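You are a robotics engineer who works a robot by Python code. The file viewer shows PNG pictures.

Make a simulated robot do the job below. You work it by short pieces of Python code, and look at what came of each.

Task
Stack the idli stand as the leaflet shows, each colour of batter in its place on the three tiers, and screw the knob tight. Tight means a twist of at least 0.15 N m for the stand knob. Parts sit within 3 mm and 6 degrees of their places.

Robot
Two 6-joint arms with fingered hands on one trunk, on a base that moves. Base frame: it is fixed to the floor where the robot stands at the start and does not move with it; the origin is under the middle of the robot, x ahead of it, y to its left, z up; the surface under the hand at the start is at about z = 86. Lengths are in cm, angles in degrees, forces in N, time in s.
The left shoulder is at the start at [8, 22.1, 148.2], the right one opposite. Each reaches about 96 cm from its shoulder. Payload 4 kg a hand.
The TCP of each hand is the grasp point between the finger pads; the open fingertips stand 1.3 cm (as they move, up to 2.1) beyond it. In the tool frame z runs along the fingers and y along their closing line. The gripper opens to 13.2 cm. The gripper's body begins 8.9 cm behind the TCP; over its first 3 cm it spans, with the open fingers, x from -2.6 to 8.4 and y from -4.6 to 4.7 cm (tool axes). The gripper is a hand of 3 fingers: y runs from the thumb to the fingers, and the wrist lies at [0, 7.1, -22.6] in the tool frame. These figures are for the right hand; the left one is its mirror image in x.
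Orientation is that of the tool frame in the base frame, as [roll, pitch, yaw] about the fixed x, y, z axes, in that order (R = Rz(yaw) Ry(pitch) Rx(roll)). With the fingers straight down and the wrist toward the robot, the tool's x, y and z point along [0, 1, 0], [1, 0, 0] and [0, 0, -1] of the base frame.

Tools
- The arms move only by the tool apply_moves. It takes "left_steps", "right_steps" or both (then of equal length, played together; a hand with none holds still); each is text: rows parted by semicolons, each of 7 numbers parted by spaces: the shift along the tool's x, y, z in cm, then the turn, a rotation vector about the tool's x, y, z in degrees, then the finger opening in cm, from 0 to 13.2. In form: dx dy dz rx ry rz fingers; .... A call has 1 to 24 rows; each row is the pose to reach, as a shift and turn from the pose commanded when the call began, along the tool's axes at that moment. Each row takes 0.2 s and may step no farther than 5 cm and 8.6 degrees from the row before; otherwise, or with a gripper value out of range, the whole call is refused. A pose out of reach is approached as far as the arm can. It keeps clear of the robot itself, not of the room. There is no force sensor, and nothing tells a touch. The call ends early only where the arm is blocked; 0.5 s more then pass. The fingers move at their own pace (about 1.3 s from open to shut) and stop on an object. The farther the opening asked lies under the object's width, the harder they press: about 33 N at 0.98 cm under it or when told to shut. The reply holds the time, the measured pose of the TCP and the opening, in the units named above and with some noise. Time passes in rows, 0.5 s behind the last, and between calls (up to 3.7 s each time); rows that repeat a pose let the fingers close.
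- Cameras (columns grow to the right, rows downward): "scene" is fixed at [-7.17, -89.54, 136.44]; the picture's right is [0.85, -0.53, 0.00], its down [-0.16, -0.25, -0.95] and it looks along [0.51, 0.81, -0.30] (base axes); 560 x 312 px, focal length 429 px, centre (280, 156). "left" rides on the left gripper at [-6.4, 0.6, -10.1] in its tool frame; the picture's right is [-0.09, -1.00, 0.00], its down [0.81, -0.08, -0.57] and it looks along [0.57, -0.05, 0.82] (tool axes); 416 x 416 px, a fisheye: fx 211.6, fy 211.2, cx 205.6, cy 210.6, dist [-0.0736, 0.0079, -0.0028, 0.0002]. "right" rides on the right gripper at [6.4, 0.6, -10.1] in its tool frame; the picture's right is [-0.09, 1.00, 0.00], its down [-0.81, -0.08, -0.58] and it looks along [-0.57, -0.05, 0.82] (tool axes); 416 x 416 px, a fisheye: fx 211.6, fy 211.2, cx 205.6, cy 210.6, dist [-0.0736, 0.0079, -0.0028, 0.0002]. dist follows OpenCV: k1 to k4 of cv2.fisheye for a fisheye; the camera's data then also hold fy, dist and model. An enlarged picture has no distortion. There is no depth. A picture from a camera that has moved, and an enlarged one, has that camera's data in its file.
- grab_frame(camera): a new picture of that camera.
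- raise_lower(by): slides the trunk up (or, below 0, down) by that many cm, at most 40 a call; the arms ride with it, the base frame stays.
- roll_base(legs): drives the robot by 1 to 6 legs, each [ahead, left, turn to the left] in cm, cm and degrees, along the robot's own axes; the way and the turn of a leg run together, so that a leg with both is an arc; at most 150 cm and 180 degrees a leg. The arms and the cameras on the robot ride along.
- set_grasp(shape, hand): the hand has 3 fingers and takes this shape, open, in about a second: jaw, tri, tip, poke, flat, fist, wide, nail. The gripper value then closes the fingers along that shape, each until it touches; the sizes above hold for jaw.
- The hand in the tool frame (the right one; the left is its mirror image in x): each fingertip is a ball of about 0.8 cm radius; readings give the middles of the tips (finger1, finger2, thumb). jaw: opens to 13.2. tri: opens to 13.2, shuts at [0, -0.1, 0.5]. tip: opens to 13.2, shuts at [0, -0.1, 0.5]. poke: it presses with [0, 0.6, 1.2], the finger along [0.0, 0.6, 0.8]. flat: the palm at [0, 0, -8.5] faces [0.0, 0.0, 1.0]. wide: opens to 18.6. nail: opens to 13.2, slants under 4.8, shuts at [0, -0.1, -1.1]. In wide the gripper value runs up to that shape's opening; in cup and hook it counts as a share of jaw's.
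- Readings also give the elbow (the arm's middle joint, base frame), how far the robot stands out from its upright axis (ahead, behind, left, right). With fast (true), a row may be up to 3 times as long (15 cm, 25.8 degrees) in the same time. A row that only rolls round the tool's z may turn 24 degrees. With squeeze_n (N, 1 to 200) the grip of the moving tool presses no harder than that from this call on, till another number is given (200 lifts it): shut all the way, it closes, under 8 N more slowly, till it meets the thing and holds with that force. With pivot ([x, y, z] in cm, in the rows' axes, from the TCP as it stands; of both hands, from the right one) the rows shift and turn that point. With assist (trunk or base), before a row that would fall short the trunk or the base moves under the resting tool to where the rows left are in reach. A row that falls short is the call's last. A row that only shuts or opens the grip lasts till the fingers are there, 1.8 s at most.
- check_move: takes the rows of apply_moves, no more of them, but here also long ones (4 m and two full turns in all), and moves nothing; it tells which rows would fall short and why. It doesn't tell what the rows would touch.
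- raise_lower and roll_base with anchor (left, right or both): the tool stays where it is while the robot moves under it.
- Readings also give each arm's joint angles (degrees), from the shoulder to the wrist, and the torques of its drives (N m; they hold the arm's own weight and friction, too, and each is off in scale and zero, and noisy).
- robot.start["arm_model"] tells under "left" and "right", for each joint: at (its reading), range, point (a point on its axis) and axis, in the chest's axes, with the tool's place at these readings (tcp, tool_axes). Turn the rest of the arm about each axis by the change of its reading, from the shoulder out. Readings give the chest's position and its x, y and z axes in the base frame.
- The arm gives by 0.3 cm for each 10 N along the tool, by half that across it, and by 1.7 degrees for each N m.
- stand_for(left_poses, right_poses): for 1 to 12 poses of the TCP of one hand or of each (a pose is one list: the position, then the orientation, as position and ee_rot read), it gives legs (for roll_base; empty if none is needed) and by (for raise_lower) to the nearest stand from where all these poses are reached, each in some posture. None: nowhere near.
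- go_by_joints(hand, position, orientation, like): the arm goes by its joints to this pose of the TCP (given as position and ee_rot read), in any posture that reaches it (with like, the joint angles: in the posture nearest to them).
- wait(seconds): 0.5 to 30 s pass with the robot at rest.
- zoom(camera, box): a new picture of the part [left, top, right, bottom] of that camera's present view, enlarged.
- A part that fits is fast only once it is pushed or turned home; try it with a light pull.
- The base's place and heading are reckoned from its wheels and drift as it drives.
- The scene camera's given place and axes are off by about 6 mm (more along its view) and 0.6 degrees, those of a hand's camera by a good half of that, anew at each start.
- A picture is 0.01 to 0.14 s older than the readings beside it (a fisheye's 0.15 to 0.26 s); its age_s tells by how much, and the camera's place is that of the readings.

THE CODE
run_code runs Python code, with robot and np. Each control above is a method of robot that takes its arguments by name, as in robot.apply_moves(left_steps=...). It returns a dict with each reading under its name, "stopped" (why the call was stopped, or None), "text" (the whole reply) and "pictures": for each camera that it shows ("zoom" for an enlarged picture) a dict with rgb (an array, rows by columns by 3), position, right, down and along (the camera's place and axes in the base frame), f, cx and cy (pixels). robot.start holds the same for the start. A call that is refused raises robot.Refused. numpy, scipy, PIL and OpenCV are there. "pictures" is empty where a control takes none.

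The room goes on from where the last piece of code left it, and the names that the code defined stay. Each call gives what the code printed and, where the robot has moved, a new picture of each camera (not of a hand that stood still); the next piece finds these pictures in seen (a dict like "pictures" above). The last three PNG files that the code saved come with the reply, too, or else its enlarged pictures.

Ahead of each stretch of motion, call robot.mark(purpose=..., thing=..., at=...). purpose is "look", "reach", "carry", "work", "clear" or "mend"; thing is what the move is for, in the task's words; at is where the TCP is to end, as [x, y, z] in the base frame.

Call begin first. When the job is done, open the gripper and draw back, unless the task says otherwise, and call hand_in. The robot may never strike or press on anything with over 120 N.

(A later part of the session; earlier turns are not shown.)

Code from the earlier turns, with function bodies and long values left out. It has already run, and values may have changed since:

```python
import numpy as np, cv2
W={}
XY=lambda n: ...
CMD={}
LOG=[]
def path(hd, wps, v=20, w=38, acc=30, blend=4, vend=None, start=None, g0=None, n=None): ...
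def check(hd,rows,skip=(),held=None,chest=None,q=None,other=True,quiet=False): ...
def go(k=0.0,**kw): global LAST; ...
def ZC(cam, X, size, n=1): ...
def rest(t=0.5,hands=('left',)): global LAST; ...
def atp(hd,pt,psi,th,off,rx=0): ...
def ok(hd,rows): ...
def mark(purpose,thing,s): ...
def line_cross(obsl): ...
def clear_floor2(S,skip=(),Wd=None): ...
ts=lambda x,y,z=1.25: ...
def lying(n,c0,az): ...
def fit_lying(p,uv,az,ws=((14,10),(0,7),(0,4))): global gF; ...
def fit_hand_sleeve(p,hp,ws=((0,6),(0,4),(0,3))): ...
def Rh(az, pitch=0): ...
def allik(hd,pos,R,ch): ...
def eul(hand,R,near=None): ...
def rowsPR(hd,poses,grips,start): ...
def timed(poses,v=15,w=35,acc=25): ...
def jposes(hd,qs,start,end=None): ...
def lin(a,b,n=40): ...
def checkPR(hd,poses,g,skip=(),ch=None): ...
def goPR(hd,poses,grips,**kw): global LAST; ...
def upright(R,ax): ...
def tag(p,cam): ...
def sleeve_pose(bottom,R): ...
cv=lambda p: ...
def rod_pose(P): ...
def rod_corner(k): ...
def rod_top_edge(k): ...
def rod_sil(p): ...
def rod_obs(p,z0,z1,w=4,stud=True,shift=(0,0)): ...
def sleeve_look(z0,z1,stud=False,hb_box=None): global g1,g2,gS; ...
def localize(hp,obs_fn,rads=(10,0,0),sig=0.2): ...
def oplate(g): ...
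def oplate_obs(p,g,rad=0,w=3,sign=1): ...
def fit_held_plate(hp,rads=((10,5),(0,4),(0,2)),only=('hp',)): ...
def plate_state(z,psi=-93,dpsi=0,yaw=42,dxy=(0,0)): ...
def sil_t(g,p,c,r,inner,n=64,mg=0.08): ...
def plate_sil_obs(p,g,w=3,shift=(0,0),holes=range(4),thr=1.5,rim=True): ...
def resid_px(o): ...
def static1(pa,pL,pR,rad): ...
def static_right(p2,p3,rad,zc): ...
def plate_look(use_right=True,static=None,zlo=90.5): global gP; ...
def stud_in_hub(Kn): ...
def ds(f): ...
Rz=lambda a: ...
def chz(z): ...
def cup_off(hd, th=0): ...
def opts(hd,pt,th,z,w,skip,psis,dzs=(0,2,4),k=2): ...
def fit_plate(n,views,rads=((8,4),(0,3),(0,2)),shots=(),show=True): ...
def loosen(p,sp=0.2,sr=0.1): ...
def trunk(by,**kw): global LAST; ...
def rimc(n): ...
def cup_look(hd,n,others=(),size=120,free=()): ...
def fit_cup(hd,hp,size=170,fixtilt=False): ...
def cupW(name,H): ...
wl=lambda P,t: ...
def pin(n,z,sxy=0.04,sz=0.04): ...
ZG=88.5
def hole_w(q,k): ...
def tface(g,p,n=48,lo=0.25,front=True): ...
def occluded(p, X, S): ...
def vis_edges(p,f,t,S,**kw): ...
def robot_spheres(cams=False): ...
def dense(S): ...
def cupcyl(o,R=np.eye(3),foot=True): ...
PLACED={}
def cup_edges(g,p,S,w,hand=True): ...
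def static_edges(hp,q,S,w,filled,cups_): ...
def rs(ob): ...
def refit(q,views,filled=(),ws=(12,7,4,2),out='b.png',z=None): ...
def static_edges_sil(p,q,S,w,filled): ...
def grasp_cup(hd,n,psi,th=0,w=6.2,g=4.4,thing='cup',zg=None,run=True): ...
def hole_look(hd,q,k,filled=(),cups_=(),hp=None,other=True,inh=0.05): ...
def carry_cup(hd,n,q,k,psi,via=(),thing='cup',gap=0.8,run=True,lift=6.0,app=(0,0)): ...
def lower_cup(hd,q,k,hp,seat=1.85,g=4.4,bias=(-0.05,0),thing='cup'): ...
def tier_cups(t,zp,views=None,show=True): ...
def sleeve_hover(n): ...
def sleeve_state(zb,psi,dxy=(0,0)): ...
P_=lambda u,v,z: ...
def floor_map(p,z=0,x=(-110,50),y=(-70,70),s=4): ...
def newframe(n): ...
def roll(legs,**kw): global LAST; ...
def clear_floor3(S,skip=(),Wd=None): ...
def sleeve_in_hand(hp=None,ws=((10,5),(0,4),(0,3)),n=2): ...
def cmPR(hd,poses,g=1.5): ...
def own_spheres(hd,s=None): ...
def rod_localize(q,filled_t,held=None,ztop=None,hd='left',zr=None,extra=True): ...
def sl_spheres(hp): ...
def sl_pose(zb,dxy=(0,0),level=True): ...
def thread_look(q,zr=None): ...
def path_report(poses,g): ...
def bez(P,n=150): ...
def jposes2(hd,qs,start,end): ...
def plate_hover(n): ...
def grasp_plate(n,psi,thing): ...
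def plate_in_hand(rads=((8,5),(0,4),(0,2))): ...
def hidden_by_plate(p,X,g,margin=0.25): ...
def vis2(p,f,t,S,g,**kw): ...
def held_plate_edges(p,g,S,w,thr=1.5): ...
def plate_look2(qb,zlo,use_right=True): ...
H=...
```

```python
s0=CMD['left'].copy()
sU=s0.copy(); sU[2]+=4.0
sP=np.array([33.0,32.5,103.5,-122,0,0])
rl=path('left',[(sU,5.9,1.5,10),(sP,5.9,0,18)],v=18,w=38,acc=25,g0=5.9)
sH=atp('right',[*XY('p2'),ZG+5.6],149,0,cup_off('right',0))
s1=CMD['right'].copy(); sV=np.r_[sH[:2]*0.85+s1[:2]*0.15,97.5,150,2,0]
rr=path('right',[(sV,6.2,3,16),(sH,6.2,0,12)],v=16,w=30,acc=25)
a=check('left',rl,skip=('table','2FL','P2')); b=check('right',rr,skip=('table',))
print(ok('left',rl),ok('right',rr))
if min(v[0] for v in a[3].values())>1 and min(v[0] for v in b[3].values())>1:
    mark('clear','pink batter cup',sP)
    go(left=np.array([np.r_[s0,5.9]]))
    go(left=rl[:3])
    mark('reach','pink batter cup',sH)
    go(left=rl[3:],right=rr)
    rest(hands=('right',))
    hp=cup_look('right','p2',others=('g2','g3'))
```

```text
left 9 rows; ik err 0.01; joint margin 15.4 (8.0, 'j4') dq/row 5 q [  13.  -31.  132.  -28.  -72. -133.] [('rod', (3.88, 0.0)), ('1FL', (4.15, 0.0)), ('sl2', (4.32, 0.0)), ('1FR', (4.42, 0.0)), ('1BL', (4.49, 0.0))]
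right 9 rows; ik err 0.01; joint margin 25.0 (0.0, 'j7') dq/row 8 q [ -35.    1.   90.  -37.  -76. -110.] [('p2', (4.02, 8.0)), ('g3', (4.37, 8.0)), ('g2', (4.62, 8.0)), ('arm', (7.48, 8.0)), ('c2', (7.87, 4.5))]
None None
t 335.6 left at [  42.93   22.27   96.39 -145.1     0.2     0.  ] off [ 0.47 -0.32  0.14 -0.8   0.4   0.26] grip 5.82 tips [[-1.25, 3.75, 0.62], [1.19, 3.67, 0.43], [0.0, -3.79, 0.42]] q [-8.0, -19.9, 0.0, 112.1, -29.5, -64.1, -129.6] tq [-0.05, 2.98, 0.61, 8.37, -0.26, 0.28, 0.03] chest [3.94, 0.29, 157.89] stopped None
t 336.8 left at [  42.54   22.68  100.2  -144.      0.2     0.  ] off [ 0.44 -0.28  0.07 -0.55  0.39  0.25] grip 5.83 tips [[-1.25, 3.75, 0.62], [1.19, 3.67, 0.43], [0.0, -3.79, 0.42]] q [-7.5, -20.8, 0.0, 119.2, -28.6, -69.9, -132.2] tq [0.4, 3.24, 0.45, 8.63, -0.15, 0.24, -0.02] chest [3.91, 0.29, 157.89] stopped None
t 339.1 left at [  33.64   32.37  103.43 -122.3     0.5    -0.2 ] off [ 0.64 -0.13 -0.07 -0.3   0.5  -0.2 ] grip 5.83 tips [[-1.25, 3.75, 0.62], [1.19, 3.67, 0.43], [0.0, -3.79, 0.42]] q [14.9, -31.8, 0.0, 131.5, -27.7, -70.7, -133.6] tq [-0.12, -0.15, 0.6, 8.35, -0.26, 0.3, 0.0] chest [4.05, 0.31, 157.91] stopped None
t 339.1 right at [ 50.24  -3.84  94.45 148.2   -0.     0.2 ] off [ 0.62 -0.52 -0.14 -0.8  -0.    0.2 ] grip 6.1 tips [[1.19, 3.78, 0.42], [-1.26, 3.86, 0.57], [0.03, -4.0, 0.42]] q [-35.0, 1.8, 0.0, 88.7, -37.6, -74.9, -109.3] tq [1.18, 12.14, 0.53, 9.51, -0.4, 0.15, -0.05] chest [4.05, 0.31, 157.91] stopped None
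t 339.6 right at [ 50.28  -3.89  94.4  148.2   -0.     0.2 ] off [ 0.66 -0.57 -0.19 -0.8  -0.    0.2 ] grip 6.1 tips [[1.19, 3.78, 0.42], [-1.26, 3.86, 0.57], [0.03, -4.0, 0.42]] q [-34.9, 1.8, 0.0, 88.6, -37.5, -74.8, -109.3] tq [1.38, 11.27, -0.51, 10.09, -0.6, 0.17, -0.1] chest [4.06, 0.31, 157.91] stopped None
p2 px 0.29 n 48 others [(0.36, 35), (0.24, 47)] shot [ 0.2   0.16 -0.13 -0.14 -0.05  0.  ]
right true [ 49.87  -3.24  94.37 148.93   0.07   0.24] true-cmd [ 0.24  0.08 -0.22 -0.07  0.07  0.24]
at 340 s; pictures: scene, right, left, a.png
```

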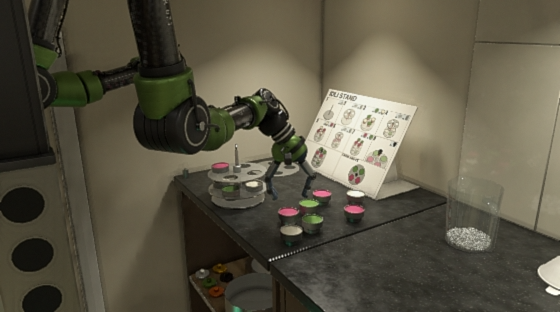

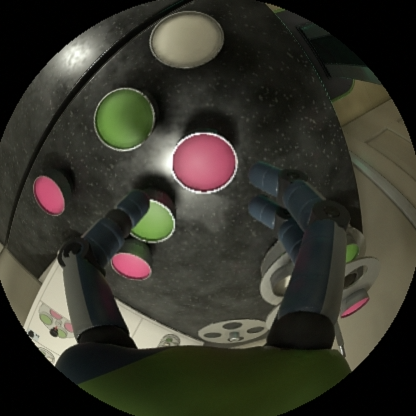

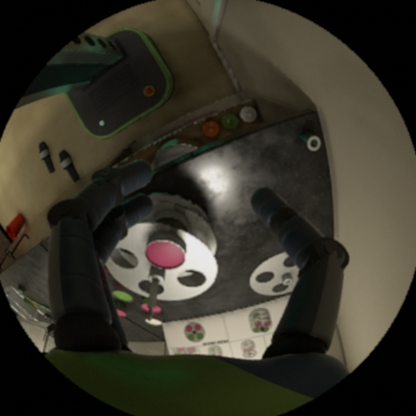

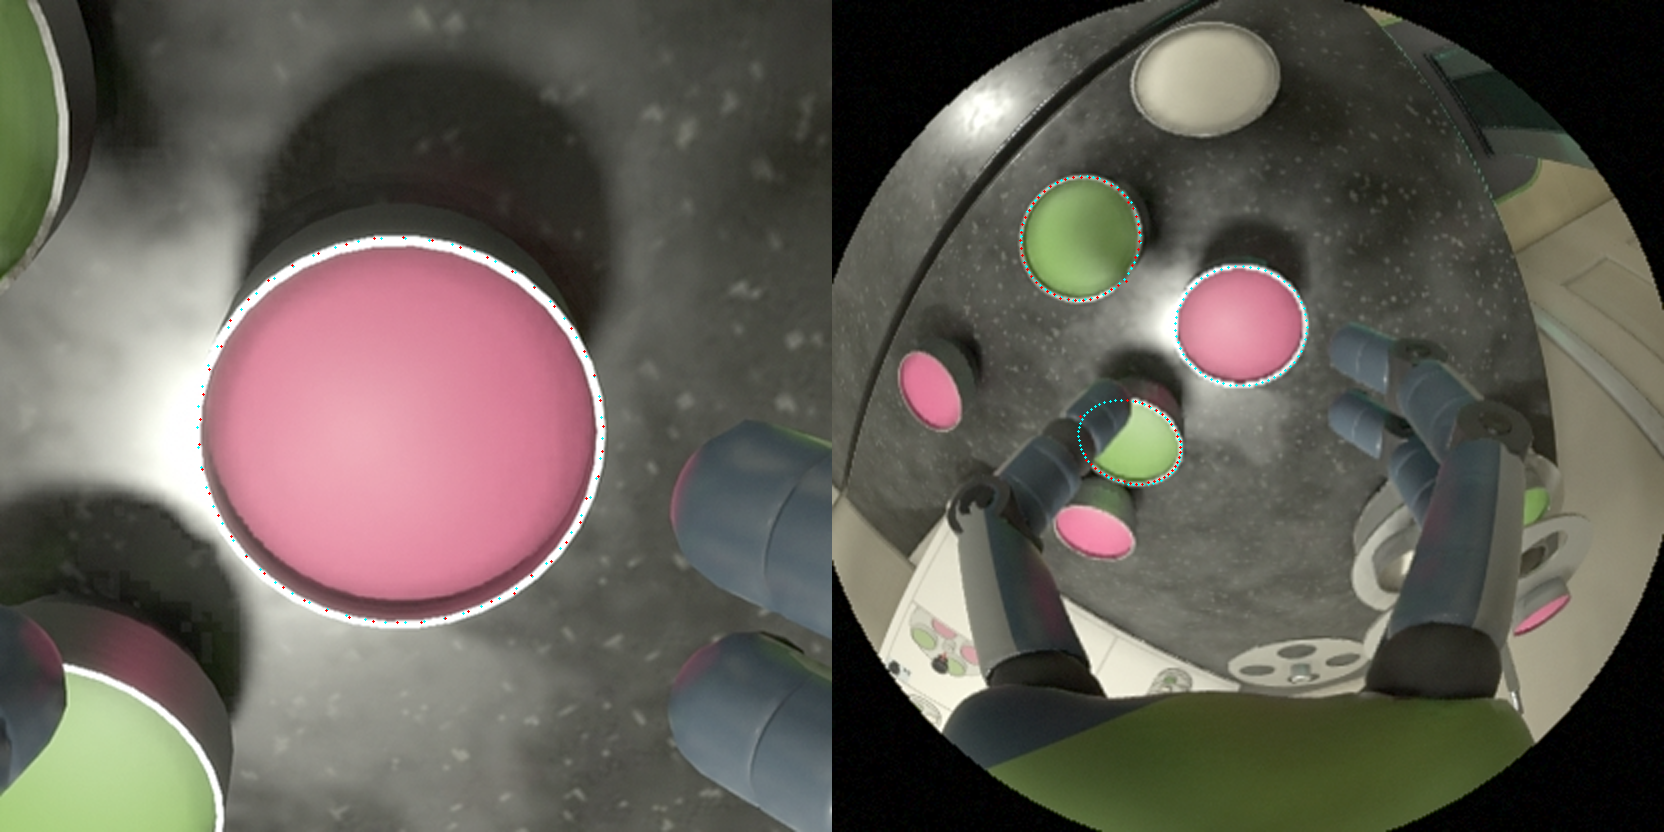

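```python
ps=ZC('scene',np.r_[XY('R'),94.0],75)
pl=ZC('left',np.r_[XY('R'),94.5],150)
refit('q2',[pl,ps],filled=('FL',))
hp=grasp_cup('right','p2',149,0,thing='pink batter cup')
```

```text
q2 [(0.1, 45), (0.09, 32), (0.06, 19), (0.09, 21), (0.11, 31), (0.07, 20), (0.09, 32), (0.15, 34)] pos [45.94 18.62 94.59] tilt [-1.39  1.39] yaw 41.73
right 6 rows; ik err 0.01; joint margin 40.3 (0.0, 'j6') dq/row 3 q [ -35.    3.   79.  -39.  -68. -103.] [('p2', (0.51, 3.5)), ('g3', (1.37, 5.0)), ('g2', (1.9, 5.0)), ('c2', (6.65, 3.5)), ('P2', (8.22, 4.0))]
t 342.6 right at [ 49.97  -4.05  88.99 148.2   -0.3    0.  ] off [ 0.35 -0.73  0.   -0.8  -0.3   0.  ] grip 4.53 tips [[1.2, 3.09, 0.53], [-1.18, 3.05, 0.5], [0.0, -3.11, 0.39]] q [-34.9, 3.0, 0.0, 78.0, -39.4, -67.7, -103.3] tq [1.14, 11.49, -0.83, 10.07, -0.7, 0.04, -0.06] chest [4.05, 0.31, 157.91] stopped None
t 343.1 right at [ 49.96  -4.04  88.99 148.2   -0.3    0.  ] off [ 0.34 -0.72  0.   -0.8  -0.3   0.  ] grip 4.6 tips [[1.2, 3.09, 0.53], [-1.17, 3.19, 0.53], [0.02, -3.2, 0.45]] q [-34.9, 3.0, 0.0, 78.0, -39.4, -67.7, -103.3] tq [0.98, 11.59, -0.7, 9.25, -0.57, 0.04, 0.1] chest [4.05, 0.31, 157.91] stopped None
right true [ 49.5   -3.42  89.03 148.87  -0.28   0.07] true-cmd [-0.12 -0.1   0.04 -0.13 -0.28  0.07]
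in hand: ridge [-0.13  0.05 -0.3 ] edges [-0.11  0.02 -0.3   0.53 -0.32] [(0.36, 24), (0.25, 19), (0.17, 12)]
at 343 s; pictures: scene, right, b.png, a.png
```

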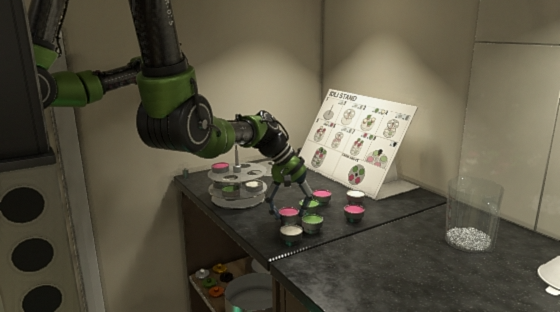

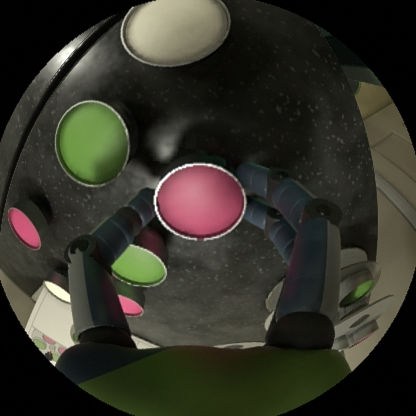

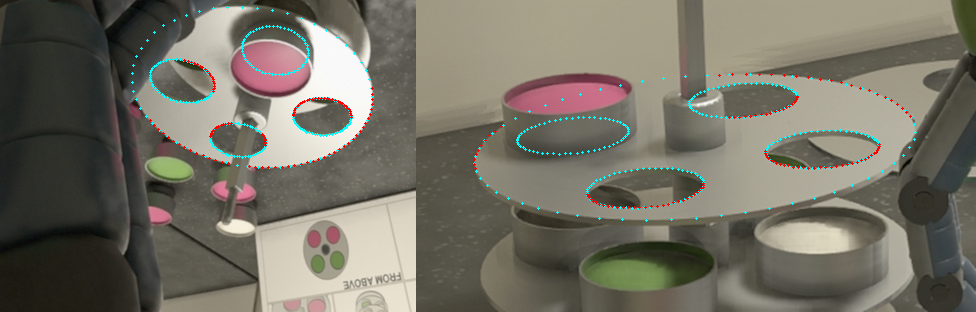

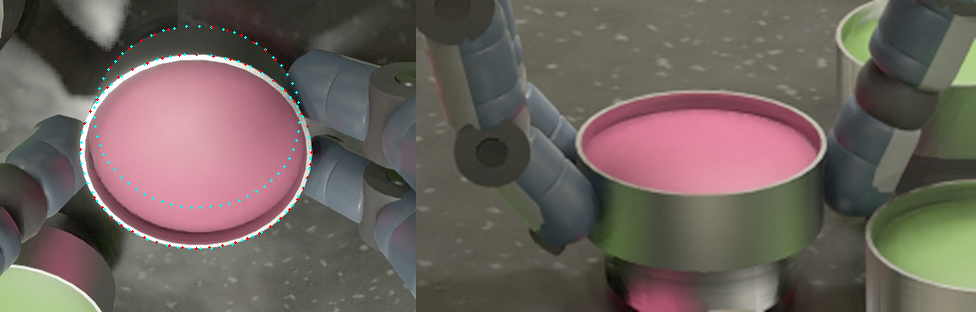

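```python
rows=carry_cup('right','p2','q2','BR',197,via=[(0.4,[50.3,4.0,100.5])],app=(0.3,-0.8),thing='pink batter cup',run=True,lift=6.0)
if 'p2' not in W: hp=hole_look('right','q2','BR',filled=('FL',),cups_=(),other=True)
```

```text
right 14 rows; ik err 0.01; joint margin 27.0 (11.0, 'j7') dq/row 5 q [ -48.   13.   82.  -23.  -62. -144.] [('held-P2', (0.72, 13.0)), ('g3', (1.46, 0.0)), ('held-g3', (2.09, 0.0)), ('P2', (2.24, 13.0)), ('g2', (2.25, 0.0))]
t 346.5 right at [ 50.32  13.98  98.49 196.4   -0.9    0.1 ] off [ 0.8  -0.58 -0.03 -0.6   0.    0.03] grip 4.6 tips [[1.2, 3.09, 0.53], [-1.17, 3.19, 0.53], [-0.01, -3.11, 0.41]] q [-48.2, 13.0, 0.0, 81.6, -22.9, -61.1, -144.3] tq [0.52, 16.76, -0.22, 9.41, -0.5, 0.41, -0.11] chest [4.07, 0.36, 157.91] stopped None
t 347.0 right at [ 50.33  13.98  98.47 196.3   -0.9    0.1 ] off [ 0.81 -0.58 -0.05 -0.7   0.    0.03] grip 4.6 tips [[1.2, 3.09, 0.53], [-1.17, 3.19, 0.53], [-0.01, -3.11, 0.41]] q [-48.2, 13.0, 0.0, 81.6, -22.9, -61.0, -144.3] tq [0.7, 15.89, -0.87, 11.74, -0.46, 0.3, -0.11] chest [4.13, 0.33, 157.99] stopped None
cup [(0.58, 21), (0.4, 20), (0.8, 12)] scene [(1.31, 17), (0.81, 10), (1.07, 8), (2.11, 17), (0.73, 6), (0.63, 6), (0.8, 5)] static [(0.4, 69), (0.67, 35), (0.67, 10)] [(0.3, 43), (0.28, 33), (0.16, 11)] other [(0.59, 17), (0.74, 9), (1.4, 6), (0.87, 12), (0.17, 10), (0.24, 5)] [(0.13, 22), (0.31, 21), (0.19, 19), (0.35, 18)]
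in hand [-0.06  0.04 -0.39  0.1  -0.31] was [-0.11  0.02 -0.3   0.53 -0.32] shot [ 0.14  0.05  0.1  -0.27  0.21 -0.  ]
right true [ 49.6   14.46  98.52 197.16  -0.56  -0.06] true-cmd [ 0.08 -0.1   0.01  0.16  0.34 -0.13]
foot - hole [ 0.08 -0.15  0.9 ] rim above plate 4.15 tilt [-0.1  0. ] nominal - hole [-0.01  0.  ]
at 347 s; pictures: scene, right, a.png, b.png
```

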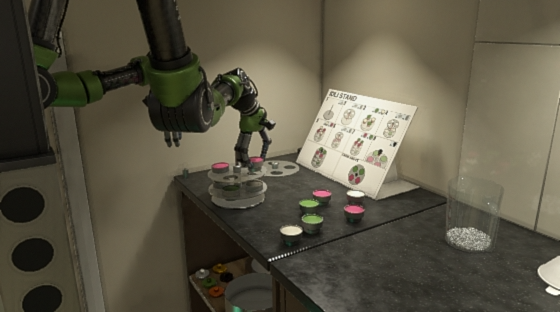

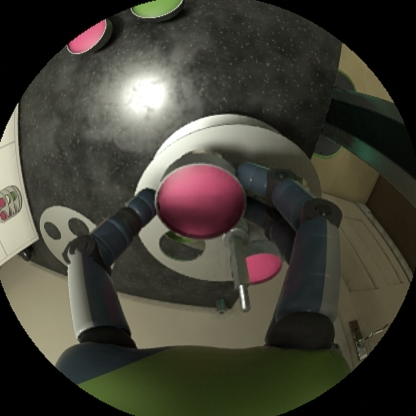

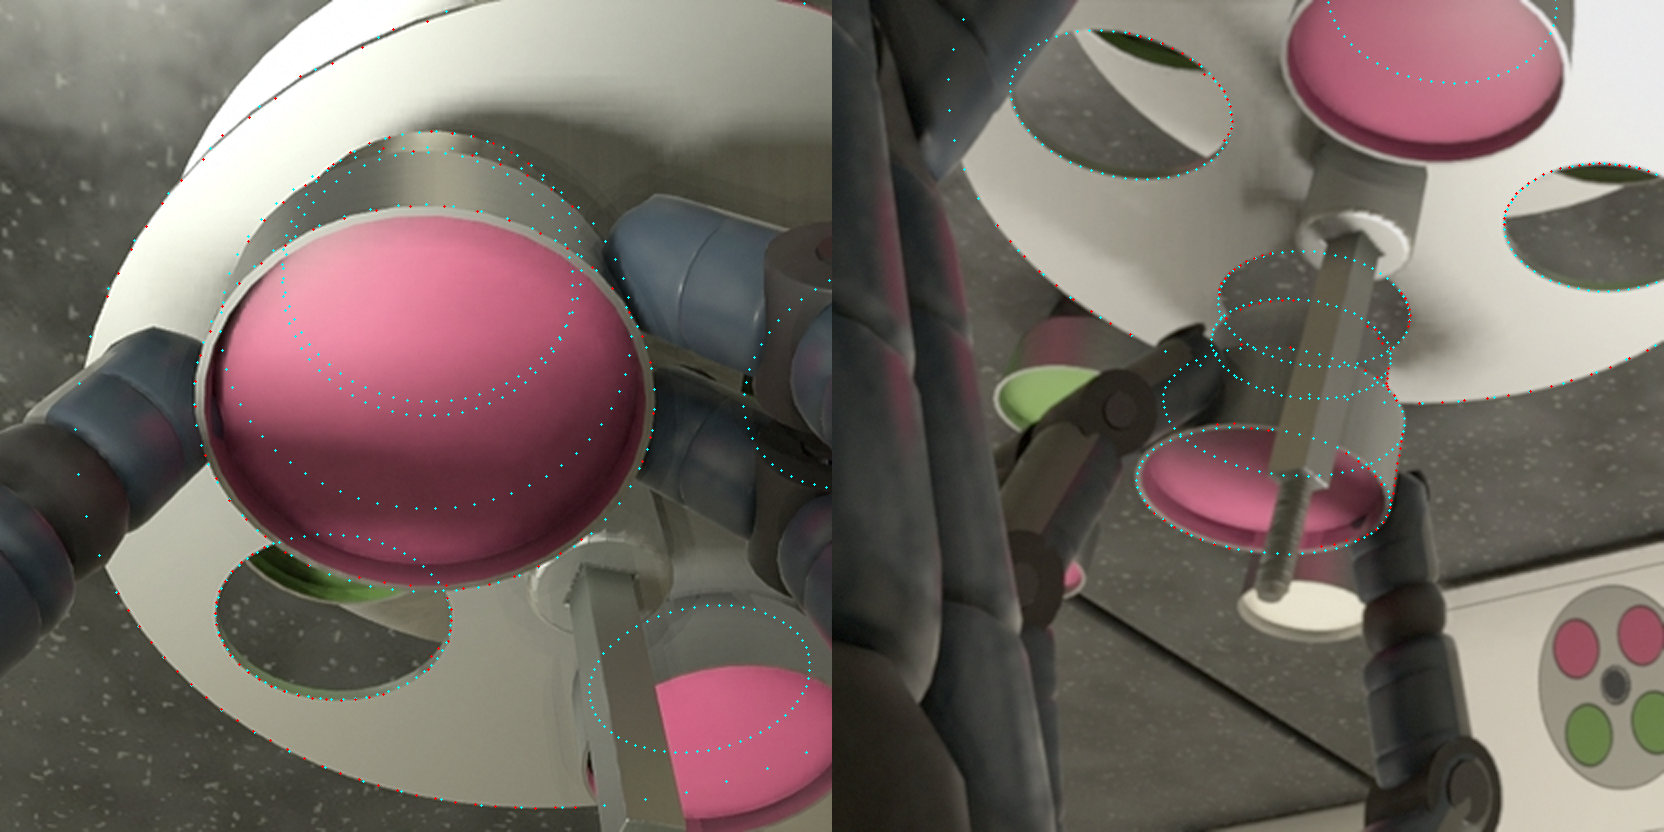

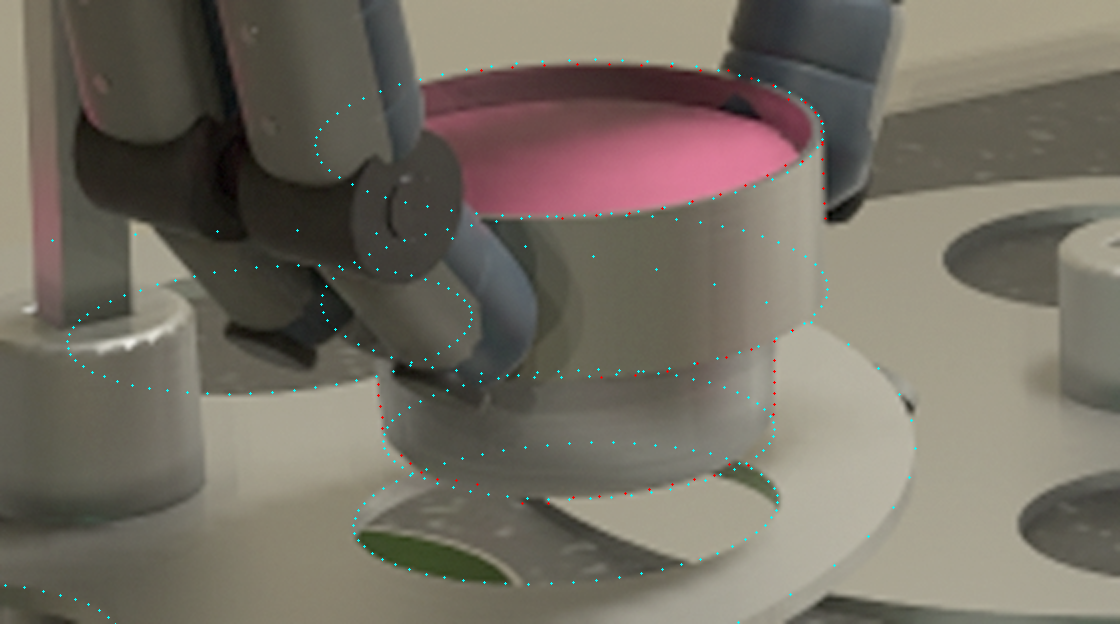

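```python
lower_cup('right','q2','BR',hp,seat=1.75,bias=(-0.05,0),thing='pink batter cup')
```

```text
shift [-0.13  0.15] down 2.40 6
t 348.5 right at [ 49.99  14.21  96.09 196.3   -0.9    0.1 ] off [ 0.52 -0.41 -0.04 -0.86 -0.34  0.16] grip 4.6 tips [[1.2, 3.09, 0.53], [-1.17, 3.19, 0.53], [-0.01, -3.11, 0.41]] q [-48.5, 13.4, 0.0, 77.0, -24.1, -57.3, -142.0] tq [0.34, 16.94, -0.73, 9.98, -0.38, 0.29, -0.17] chest [4.12, 0.33, 157.99] stopped None
t 349.0 right at [ 49.99  14.22  96.08 196.3   -0.9    0.1 ] off [ 0.52 -0.4  -0.05 -0.86 -0.34  0.16] grip 4.6 tips [[1.2, 3.09, 0.53], [-1.17, 3.19, 0.53], [-0.01, -3.11, 0.41]] q [-48.6, 13.4, 0.0, 77.0, -24.1, -57.3, -142.0] tq [0.85, 17.26, 0.34, 10.54, -0.34, 0.41, -0.16] chest [4.13, 0.33, 157.99] stopped None
rim - hole by readings [0.07 0.04 1.74]
at 349 s; pictures: scene, right, a.png
```

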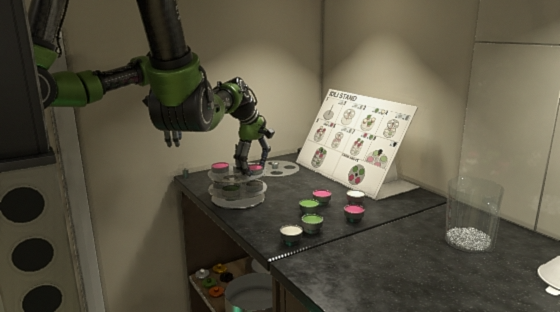

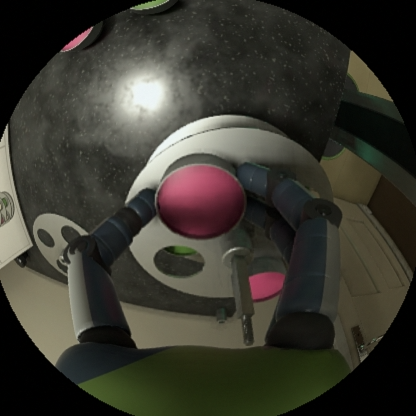

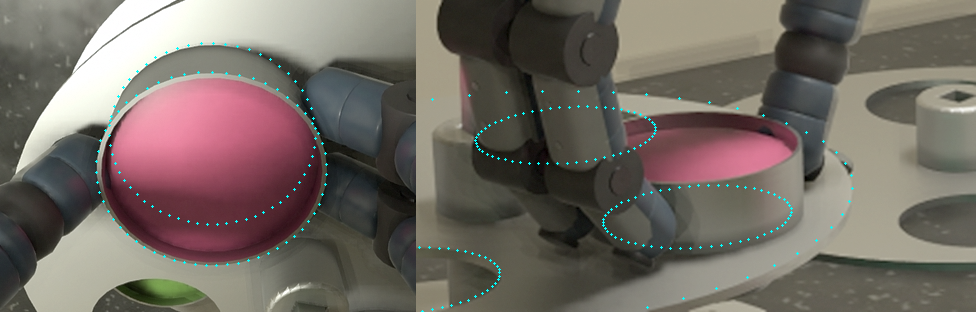

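```python
H,Hn=hole_w('q2','BR'); PLACED['2BR']=np.r_[H[:2],94.56+1.8]; cupW('2BR',np.r_[H[:2],94.56]); PLACED['2FL'][2]=94.56+1.8
for z in (157.9,154):
  for th in (10,15,20):
    print('c3 th',th,'trunk',z)
    opts('right',[*XY('c3'),ZG],th,z,6.2,('table','c3'),range(125,175,15),k=2)
H,Hn=hole_w('q2','BL')
for z in (157.9,154):
  for th in (15,20):
    print('BL th',th,'trunk',z)
    opts('right',H+[0,0,1.0],th,z,5.9,('table','P2'),range(110,135,6),k=3)
for n in ('p3','p4','g2','g3'):
  for th in (0,10):
    print(n,th); opts('right',[*XY(n),ZG],th,157.9,6.2,('table',n,'c3','c2'),range(125,175,15),k=1)
```

```text
c3 th 10 trunk 157.9
   125 None
   140 None
   155 None
   170 None
c3 th 15 trunk 157.9
   125 None
   140 None
   155 (np.float64(19.2), [-17.0, 31.0, 44.0, -27.0, -39.0, -116.0], [('p3', 1.41), ('leaflet', 2.63)])
   170 (np.float64(12.6), [-15.0, 31.0, 43.0, -10.0, -33.0, -144.0], [('p3', 1.73), ('leaflet', 2.36)])
c3 th 20 trunk 157.9
   125 (np.float64(15.4), [-22.0, 30.0, 43.0, -44.0, -54.0, -76.0], [('p3', 0.91), ('leaflet', 4.16)])
   140 (np.float64(26.6), [-19.0, 28.0, 47.0, -37.0, -44.0, -94.0], [('p3', 1.18), ('leaflet', 3.27)])
   155 (np.float64(27.1), [-16.0, 28.0, 47.0, -22.0, -35.0, -118.0], [('p3', 1.46), ('leaflet', 2.64)])
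   170 (np.float64(18.7), [-13.0, 30.0, 44.0, -1.0, -30.0, -149.0], [('p3', 1.86), ('leaflet', 2.36)])
c3 th 10 trunk 154
   125 (np.float64(18.9), [-22.0, 36.0, 42.0, -41.0, -66.0, -86.0], [('p3', 1.09), ('leaflet', 4.15)])
   140 (np.float64(31.8), [-21.0, 32.0, 49.0, -36.0, -57.0, -102.0], [('p3', 1.23), ('leaflet', 3.26)])
   155 (np.float64(36.6), [-19.0, 31.0, 52.0, -27.0, -49.0, -121.0], [('p3', 1.35), ('leaflet', 2.63)])
   170 (np.float64(29.1), [-17.0, 30.0, 53.0, -14.0, -44.0, -143.0], [('p3', 1.61), ('leaflet', 2.35)])
c3 th 15 trunk 154
   125 (np.float64(33.4), [-22.0, 31.0, 50.0, -40.0, -63.0, -85.0], [('p3', 1.0), ('leaflet', 4.16)])
   140 (np.float64(39.6), [-20.0, 29.0, 54.0, -34.0, -54.0, -102.0], [('p3', 1.2), ('leaflet', 3.27)])
   155 (np.float64(41.6), [-17.0, 28.0, 56.0, -23.0, -46.0, -122.0], [('p3', 1.41), ('leaflet', 2.63)])
   170 (np.float64(26.2), [-15.0, 28.0, 55.0, -8.0, -41.0, -146.0], [('p3', 1.73), ('leaflet', 2.36)])
c3 th 20 trunk 154
   125 (np.float64(40.9), [-21.0, 27.0, 55.0, -40.0, -60.0, -83.0], [('p3', 0.91), ('leaflet', 4.16)])
   140 (np.float64(44.8), [-19.0, 25.0, 58.0, -32.0, -51.0, -101.0], [('p3', 1.18), ('leaflet', 3.27)])
   155 (np.float64(45.1), [-16.0, 25.0, 58.0, -19.0, -43.0, -123.0], [('p3', 1.46), ('leaflet', 2.64)])
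   170 (np.float64(22.7), [-13.0, 27.0, 56.0, -1.0, -39.0, -149.0], [('p3', 1.86), ('leaflet', 2.36)])
BL th 15 trunk 157.9
   110 (np.float64(14.3), [-58.0, 33.0, 52.0, -39.0, -101.0, -48.0], [('2BR', 0.26), ('rod', 1.18), ('2FL', 2.1)])
   116 (np.float64(17.1), [-58.0, 31.0, 56.0, -41.0, -98.0, -54.0], [('2BR', 0.58), ('rod', 1.24), ('2FL', 1.58)])
   122 (np.float64(20.2), [-58.0, 29.0, 59.0, -42.0, -95.0, -60.0], [('2BR', 0.91), ('2FL', 1.07), ('rod', 1.34)])
   128 (np.float64(23.6), [-58.0, 27.0, 62.0, -42.0, -91.0, -65.0], [('2FL', 0.6), ('rod', 1.28), ('2BR', 1.29)])
   134 (np.float64(27.2), [-57.0, 25.0, 65.0, -42.0, -88.0, -70.0], [('2FL', 0.18), ('rod', 1.29), ('2BR', 1.7)])
BL th 20 trunk 157.9
   110 (np.float64(15.5), [-60.0, 30.0, 57.0, -42.0, -100.0, -45.0], [('2BR', 0.21), ('rod', 0.72), ('2FL', 1.96)])
   116 (np.float64(18.6), [-59.0, 28.0, 60.0, -43.0, -96.0, -51.0], [('2BR', 0.46), ('rod', 0.72), ('2FL', 1.43)])
   122 (np.float64(22.1), [-59.0, 26.0, 64.0, -44.0, -93.0, -56.0], [('2BR', 0.78), ('rod', 0.78), ('2FL', 0.92)])
   128 (np.float64(25.9), [-59.0, 24.0, 66.0, -44.0, -89.0, -62.0], [('2FL', 0.43), ('rod', 0.72), ('2BR', 1.15)])
   134 (np.float64(29.8), [-58.0, 22.0, 69.0, -43.0, -85.0, -67.0], [('2FL', -0.01), ('rod', 0.73), ('2BR', 1.56)])
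BL th 15 trunk 154
   110 (np.float64(8.7), [-58.0, 32.0, 61.0, -41.0, -106.0, -53.0], [('2BR', 0.26), ('rod', 1.18), ('2FL', 2.1)])
   116 (np.float64(11.8), [-58.0, 30.0, 64.0, -42.0, -103.0, -59.0], [('2BR', 0.58), ('rod', 1.24), ('2FL', 1.58)])
   122 (np.float64(15.1), [-58.0, 28.0, 67.0, -42.0, -100.0, -64.0], [('2BR', 0.91), ('2FL', 1.07), ('rod', 1.34)])
   128 (np.float64(18.6), [-58.0, 27.0, 70.0, -42.0, -96.0, -70.0], [('2FL', 0.6), ('rod', 1.28), ('2BR', 1.29)])
   134 (np.float64(22.2), [-57.0, 25.0, 72.0, -42.0, -93.0, -75.0], [('2FL', 0.18), ('rod', 1.29), ('2BR', 1.7)])
BL th 20 trunk 154
   110 (np.float64(10.2), [-60.0, 29.0, 65.0, -43.0, -105.0, -50.0], [('2BR', 0.21), ('rod', 0.72), ('2FL', 1.96)])
   116 (np.float64(13.6), [-59.0, 27.0, 68.0, -44.0, -101.0, -56.0], [('2BR', 0.46), ('rod', 0.72), ('2FL', 1.43)])
   122 (np.float64(17.3), [-59.0, 25.0, 71.0, -44.0, -98.0, -61.0], [('2BR', 0.78), ('rod', 0.78), ('2FL', 0.92)])
   128 (np.float64(21.1), [-59.0, 23.0, 73.0, -44.0, -94.0, -66.0], [('2FL', 0.43), ('rod', 0.72), ('2BR', 1.15)])
   134 (np.float64(25.0), [-58.0, 22.0, 76.0, -43.0, -90.0, -72.0], [('2FL', -0.01), ('rod', 0.73), ('2BR', 1.56)])
p3 0
   125 None
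   140 (np.float64(15.8), [-31.0, 32.0, 43.0, -41.0, -67.0, -95.0], [('g2', 2.74)])
   155 (np.float64(32.1), [-30.0, 28.0, 50.0, -38.0, -59.0, -110.0], [('g2', 1.64)])
   170 (np.float64(39.4), [-29.0, 25.0, 55.0, -31.0, -51.0, -127.0], [('g2', 0.56)])
p3 10
   125 (np.float64(33.9), [-31.0, 27.0, 51.0, -42.0, -71.0, -78.0], [('g2', 3.8)])
   140 (np.float64(41.7), [-30.0, 23.0, 56.0, -39.0, -62.0, -93.0], [('g2', 2.58)])
   155 (np.float64(46.0), [-28.0, 21.0, 60.0, -33.0, -53.0, -110.0], [('g2', 1.28)])
   170 (np.float64(41.2), [-25.0, 20.0, 61.0, -22.0, -45.0, -131.0], [('g2', 0.2)])
p4 0
   125 (np.float64(41.7), [-18.0, 24.0, 56.0, -40.0, -72.0, -97.0], [('g2', 3.88)])
   140 (np.float64(48.2), [-18.0, 21.0, 62.0, -37.0, -64.0, -111.0], [('g2', 3.74)])
   155 (np.float64(44.7), [-16.0, 18.0, 65.0, -31.0, -55.0, -127.0], [('g2', 3.95)])
   170 (np.float64(25.2), [-14.0, 16.0, 68.0, -21.0, -49.0, -147.0], [('g3', 4.34)])
p4 10
   125 (np.float64(49.0), [-17.0, 17.0, 67.0, -39.0, -66.0, -94.0], [('g2', 3.86)])
   140 (np.float64(57.7), [-15.0, 15.0, 70.0, -33.0, -57.0, -110.0], [('g2', 3.84)])
   155 (np.float64(42.5), [-13.0, 13.0, 71.0, -22.0, -49.0, -130.0], [('g3', 4.13)])
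   170 (np.float64(19.1), [-10.0, 14.0, 71.0, -8.0, -44.0, -153.0], [('g3', 4.31)])
g2 0
   125 (np.float64(31.9), [-32.0, 18.0, 65.0, -40.0, -83.0, -88.0], [('p4', 4.33)])
   140 (np.float64(40.7), [-32.0, 15.0, 69.0, -39.0, -74.0, -101.0], [('p3', 3.85)])
   155 (np.float64(49.6), [-31.0, 12.0, 73.0, -36.0, -65.0, -115.0], [('p3', 2.74)])
   170 (np.float64(40.9), [-29.0, 10.0, 76.0, -29.0, -57.0, -131.0], [('p3', 1.64)])
g2 10
   125 (np.float64(38.0), [-32.0, 11.0, 74.0, -41.0, -77.0, -83.0], [('p4', 4.37)])
   140 (np.float64(48.0), [-30.0, 9.0, 77.0, -37.0, -67.0, -97.0], [('p3', 3.86)])
   155 (np.float64(57.4), [-28.0, 7.0, 80.0, -31.0, -58.0, -114.0], [('p3', 2.77)])
   170 (np.float64(38.5), [-25.0, 6.0, 81.0, -20.0, -50.0, -134.0], [('p3', 1.72)])
g3 0
   125 (np.float64(32.3), [-26.0, 4.0, 84.0, -40.0, -83.0, -96.0], [('g2', 4.41)])
   140 (np.float64(41.8), [-25.0, 1.0, 87.0, -37.0, -73.0, -109.0], [('g2', 5.45)])
   155 (np.float64(48.8), [-24.0, -1.0, 90.0, -32.0, -64.0, -123.0], [('p4', 5.19)])
   170 (np.float64(31.2), [-22.0, -3.0, 92.0, -24.0, -56.0, -141.0], [('p4', 4.79)])
g3 10
   125 (np.float64(40.4), [-25.0, -2.0, 90.0, -39.0, -75.0, -90.0], [('g2', 4.44)])
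   140 (np.float64(50.9), [-22.0, -4.0, 93.0, -34.0, -64.0, -105.0], [('g2', 5.47)])
   155 (np.float64(48.4), [-19.0, -6.0, 94.0, -26.0, -55.0, -124.0], [('p4', 5.35)])
   170 (np.float64(26.1), [-16.0, -6.0, 94.0, -12.0, -49.0, -146.0], [('p4', 4.86)])
at 349 s; pictures: none, as the robot has not moved
```

```python
def next_cup(hd,n,psi,thing,prev,skip,others=(),via=None,up=4.2,th=0,run=True):
    s0=CMD[hd].copy(); sU=s0.copy(); sU[2]+=up
    sH=atp(hd,[*XY(n),ZG+5.6],psi,th,cup_off(hd,th))
    wps=[(sU,5.9,1.5,10)]
    for f,p in (via or []): wps.append((np.r_[p,s0[3:]+(sH[3:]-s0[3:])*f],6.2,6,22))
    wps.append((sH,6.2,0,22))
    rows=path(hd,wps,v=22,w=40,acc=25,g0=5.9)
    a=check(hd,rows,skip=('table',)+tuple(skip)); b=check(hd,rows[3:],skip=('table',))
    o=ok(hd,rows); print(o)
    if run and o is None and min(v[0] for v in a[3].values())>0.5 and min(v[0] for v in b[3].values())>0.8 and a[2]>2:
        mark('clear',prev,sU)
        go(**{hd:np.array([np.r_[s0,5.9]])})
        mark('reach',thing,sH)
        go(**{hd:rows}); rest(hands=(hd,))
        return cup_look(hd,n,others=others)
    return rows
hp=next_cup('right','c2',142,'cream batter cup','pink batter cup',('2BR','P2'),others=('g3',),via=[(0.35,[48.3,5.0,100.3])])
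```

```text
right 13 rows; ik err 0.01; joint margin 27.3 (2.0, 'j7') dq/row 5 q [ -27.  -12.  103.  -37.  -75. -110.] [('sl2', (2.55, 0.0)), ('rod', (2.67, 0.0)), ('1FR', (3.95, 0.0)), ('1BR', (4.01, 0.0)), ('c2', (4.02, 12.0))]
right 10 rows; ik err 0.01; joint margin 30.5 (0.0, 'j7') dq/row 5 q [ -27.  -12.  103.  -37.  -75. -110.] [('2BR', (2.89, 0.0)), ('c2', (4.02, 9.0)), ('P2', (4.34, 0.5)), ('g3', (4.78, 7.0)), ('rod', (5.16, 0.0))]
None
t 350.1 right at [ 49.99  14.14  96.02 196.3   -0.9    0.1 ] off [ 0.52 -0.48 -0.11 -0.86 -0.34  0.16] grip 5.81 tips [[1.26, 3.69, 0.47], [-1.19, 3.77, 0.58], [0.0, -3.82, 0.44]] q [-48.5, 13.3, 0.0, 77.0, -24.1, -57.2, -142.0] tq [0.6, 16.75, -0.58, 11.14, -0.31, 0.41, -0.15] chest [4.12, 0.33, 157.99] stopped None
t 353.2 right at [ 44.74 -13.    94.85 141.1   -0.2    0.3 ] off [ 0.29 -0.56  0.26 -0.9  -0.2   0.3 ] grip 6.07 tips [[1.19, 3.78, 0.42], [-1.17, 3.83, 0.48], [0.04, -4.05, 0.43]] q [-27.2, -11.1, 0.0, 102.4, -37.3, -75.4, -110.5] tq [0.69, 6.07, -0.01, 10.09, -0.74, 0.1, 0.07] chest [3.94, 0.26, 157.94] stopped None
t 353.7 right at [ 44.73 -13.    94.85 141.2   -0.2    0.3 ] off [ 0.28 -0.56  0.26 -0.8  -0.2   0.3 ] grip 6.07 tips [[1.19, 3.78, 0.42], [-1.17, 3.83, 0.48], [0.04, -4.05, 0.43]] q [-27.3, -11.1, 0.0, 102.4, -37.4, -75.5, -110.5] tq [0.9, 6.42, -0.33, 9.43, -0.57, 0.07, -0.02] chest [3.93, 0.26, 157.94] stopped None
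c2 px 0.30 n 47 others [(0.18, 39)] shot [ 0.11  0.09  0.03 -0.06  0.05 -0.12]
right true [ 44.51 -12.33  94.81 142.02  -0.16   0.34] true-cmd [ 0.07  0.11  0.22  0.02 -0.16  0.34]
at 354 s; pictures: scene, right, a.png
```

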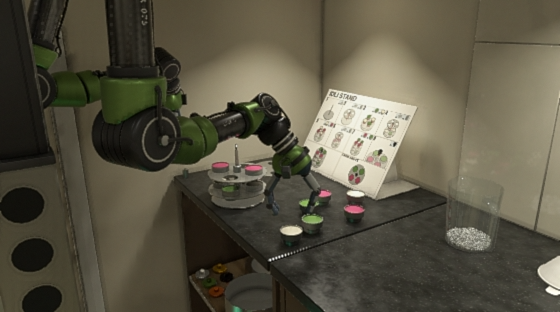

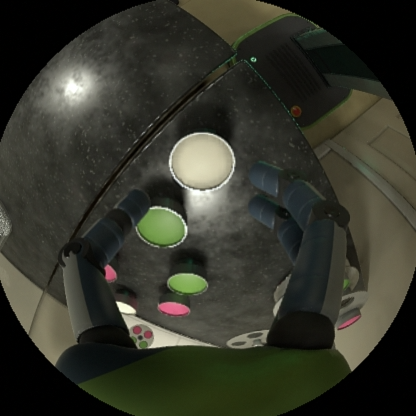

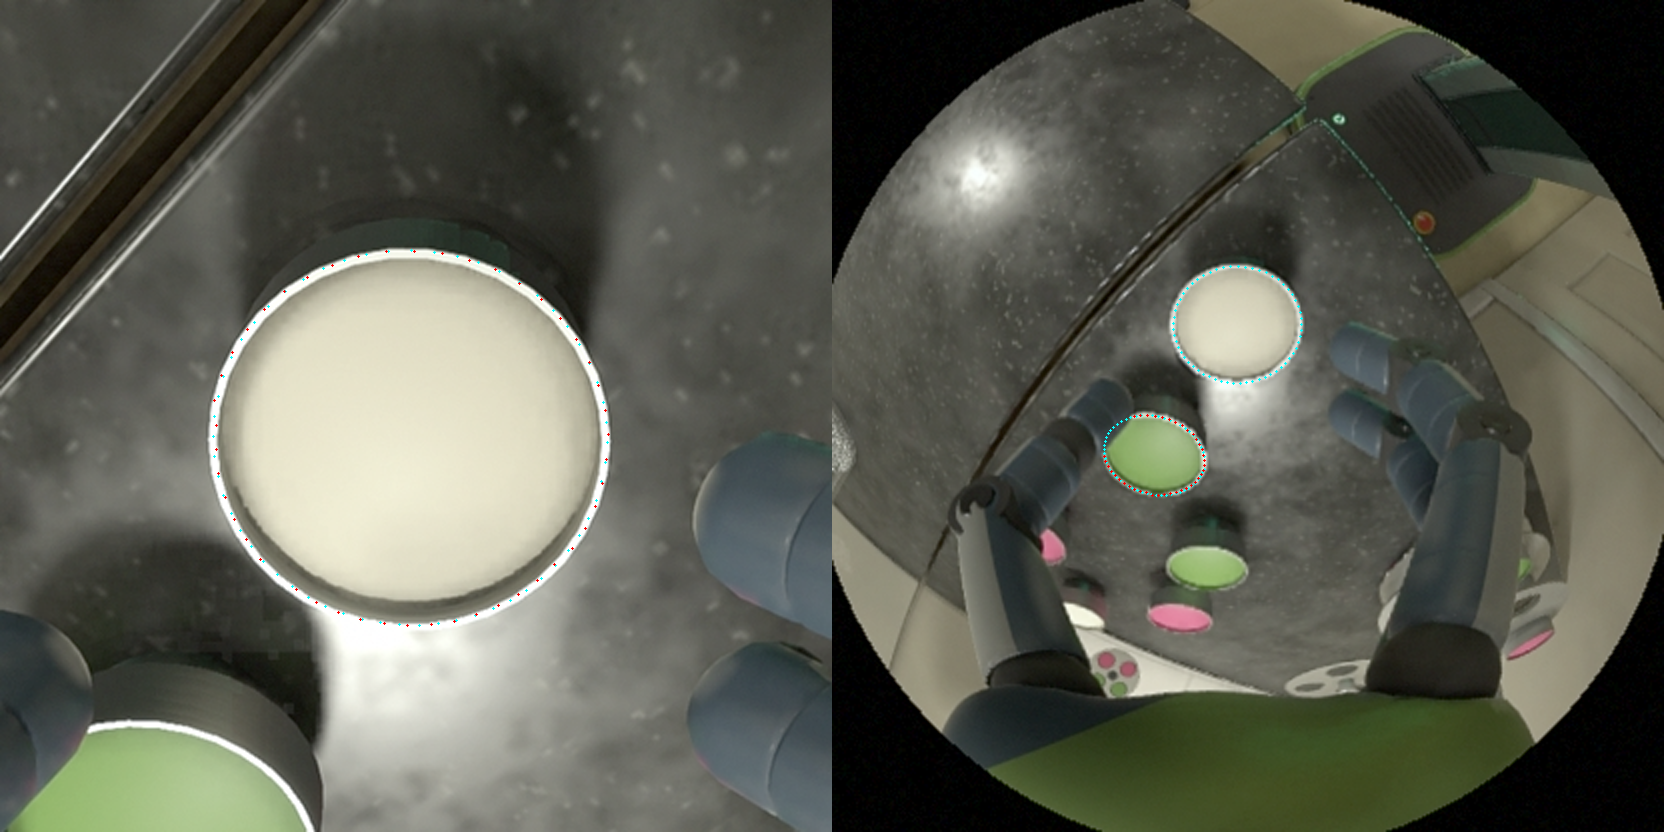

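```python
ps=ZC('scene',np.r_[XY('R'),94.0],75)
pl=ZC('left',np.r_[XY('R'),94.5],150)
refit('q2',[pl,ps],filled=('FL','BR'))
H,Hn=hole_w('q2','FR')
opts('right',H+[0,0,1.0],0,157.9,5.9,('table','P2'),range(132,150,4),k=3)
hp=grasp_cup('right','c2',142,0,thing='cream batter cup')
```

```text
q2 [(0.1, 37), (0.14, 32), (0.06, 18), (0.2, 30), (0.06, 5), (0.1, 33)] pos [45.94 18.62 94.55] tilt [ 0.03 -0.  ] yaw 41.87
   132 (np.float64(9.9), [-59.0, 18.0, 77.0, -39.0, -105.0, -80.0], [('2FL', 0.68), ('2BR', 1.79), ('rod', 3.41)])
   136 (np.float64(12.1), [-59.0, 17.0, 79.0, -40.0, -103.0, -84.0], [('2FL', 0.96), ('2BR', 1.5), ('rod', 3.4)])
   140 (np.float64(14.3), [-59.0, 16.0, 80.0, -40.0, -101.0, -87.0], [('2BR', 1.22), ('2FL', 1.24), ('rod', 3.4)])
   144 (np.float64(16.6), [-59.0, 16.0, 81.0, -40.0, -98.0, -90.0], [('2BR', 0.96), ('2FL', 1.52), ('rod', 3.37)])
   148 (np.float64(18.9), [-59.0, 15.0, 82.0, -40.0, -96.0, -93.0], [('2BR', 0.7), ('2FL', 1.79), ('rod', 3.27)])
right 6 rows; ik err 0.01; joint margin 39.9 (0.0, 'j6') dq/row 3 q [ -27.  -10.   92.  -39.  -68. -105.] [('c2', (0.51, 3.5)), ('g3', (2.82, 5.0)), ('g2', (12.72, 5.0)), ('p4', (13.43, 5.0)), ('P2', (17.34, 3.5))]
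t 356.4 right at [ 44.54 -13.08  88.91 141.2    0.2    0.1 ] off [ 0.09 -0.64 -0.08 -0.8   0.2   0.1 ] grip 4.63 tips [[1.23, 3.12, 0.48], [-1.19, 3.06, 0.44], [0.03, -3.28, 0.42]] q [-27.1, -9.9, 0.0, 91.4, -39.2, -67.4, -103.9] tq [1.1, 5.8, -0.19, 9.93, -0.65, 0.02, -0.18] chest [3.94, 0.26, 157.94] stopped None
t 356.9 right at [ 44.53 -13.07  88.93 141.2    0.2    0.1 ] off [ 0.08 -0.63 -0.06 -0.8   0.2   0.1 ] grip 4.58 tips [[1.23, 3.12, 0.48], [-1.19, 3.06, 0.44], [0.03, -3.28, 0.42]] q [-27.2, -9.9, 0.0, 91.4, -39.2, -67.4, -103.9] tq [1.33, 5.99, -0.78, 9.44, -0.75, 0.14, -0.13] chest [3.93, 0.26, 157.94] stopped None
right true [ 44.4  -12.43  88.94 141.91   0.2    0.17] true-cmd [-0.05  0.01 -0.05 -0.09  0.2   0.17]
in hand: ridge [-0.01  0.06 -0.4 ] edges [-0.01  0.02 -0.37  0.54 -0.61] [(0.34, 24), (0.27, 19), (0.22, 11)]
at 357 s; pictures: scene, right, b.png, a.png
```

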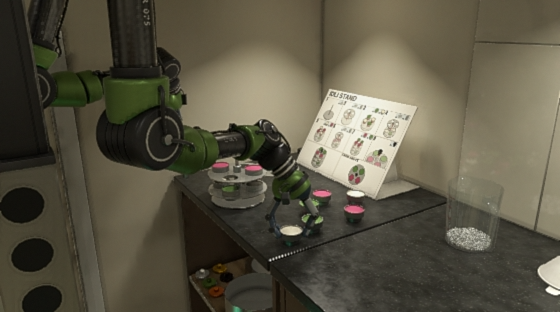

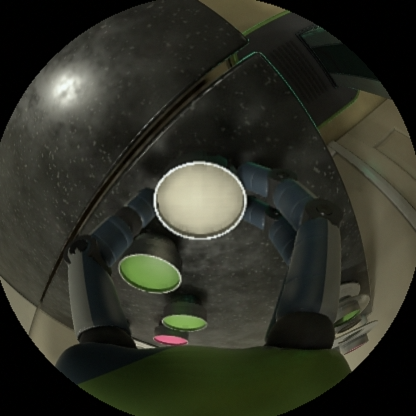

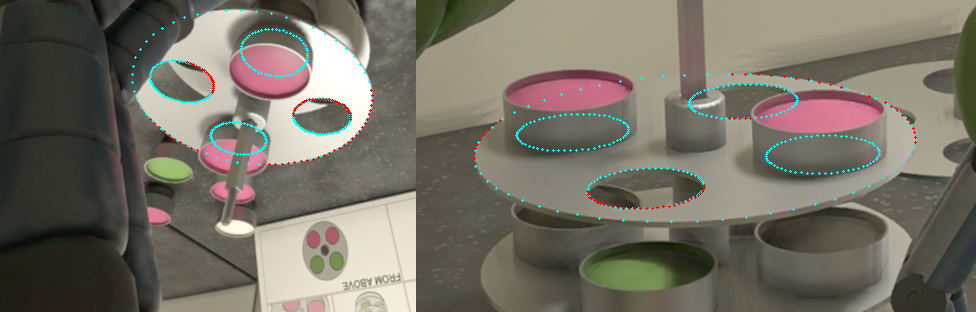

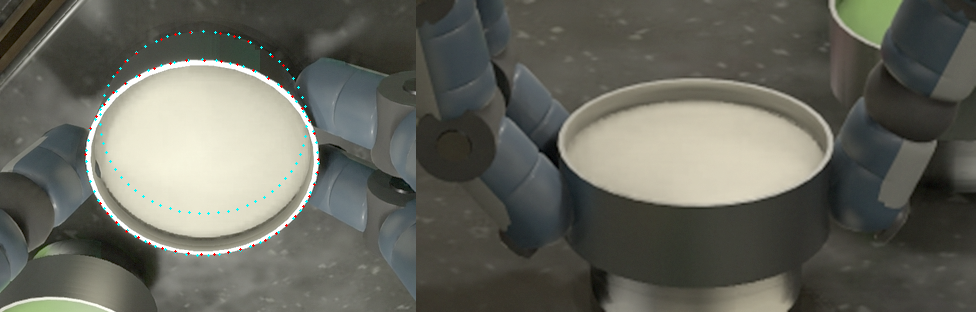

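```python
rows=carry_cup('right','c2','q2','FR',140,via=[(0.6,[41.5,3.0,100.0])],app=(-0.6,-0.8),thing='cream batter cup',run=True,lift=5.0)
if 'c2' not in W: hp=hole_look('right','q2','FR',filled=('FL','BR'),cups_=(),other=True)
```

```text
right 15 rows; ik err 0.01; joint margin 13.5 (11.0, 'j6') dq/row 5 q [-59.  16.  76. -40. -98. -85.] [('arm', (-0.38, 12.0)), ('held-P2', (0.43, 14.0)), ('2FL', (1.77, 14.0)), ('2BR', (1.9, 14.0)), ('held-rod', (2.16, 14.0))]
Traceback (most recent call last):
  File "code210", line 1, in <module>
    rows=carry_cup('right','c2','q2','FR',140,via=[(0.6,[41.5,3.0,100.0])],app=(-0.6,-0.8),thing='cream batter cup',run=True,lift=5.0)
  File "code131", line 47, in carry_cup
    assert min(v[0] for v in wc.values())>0.3 and wm>2
           ^^^^^^^^^^^^^^^^^^^^^^^^^^^^^^^^^^^^^^^^^^^
AssertionError
at 357 s; pictures: scene
```

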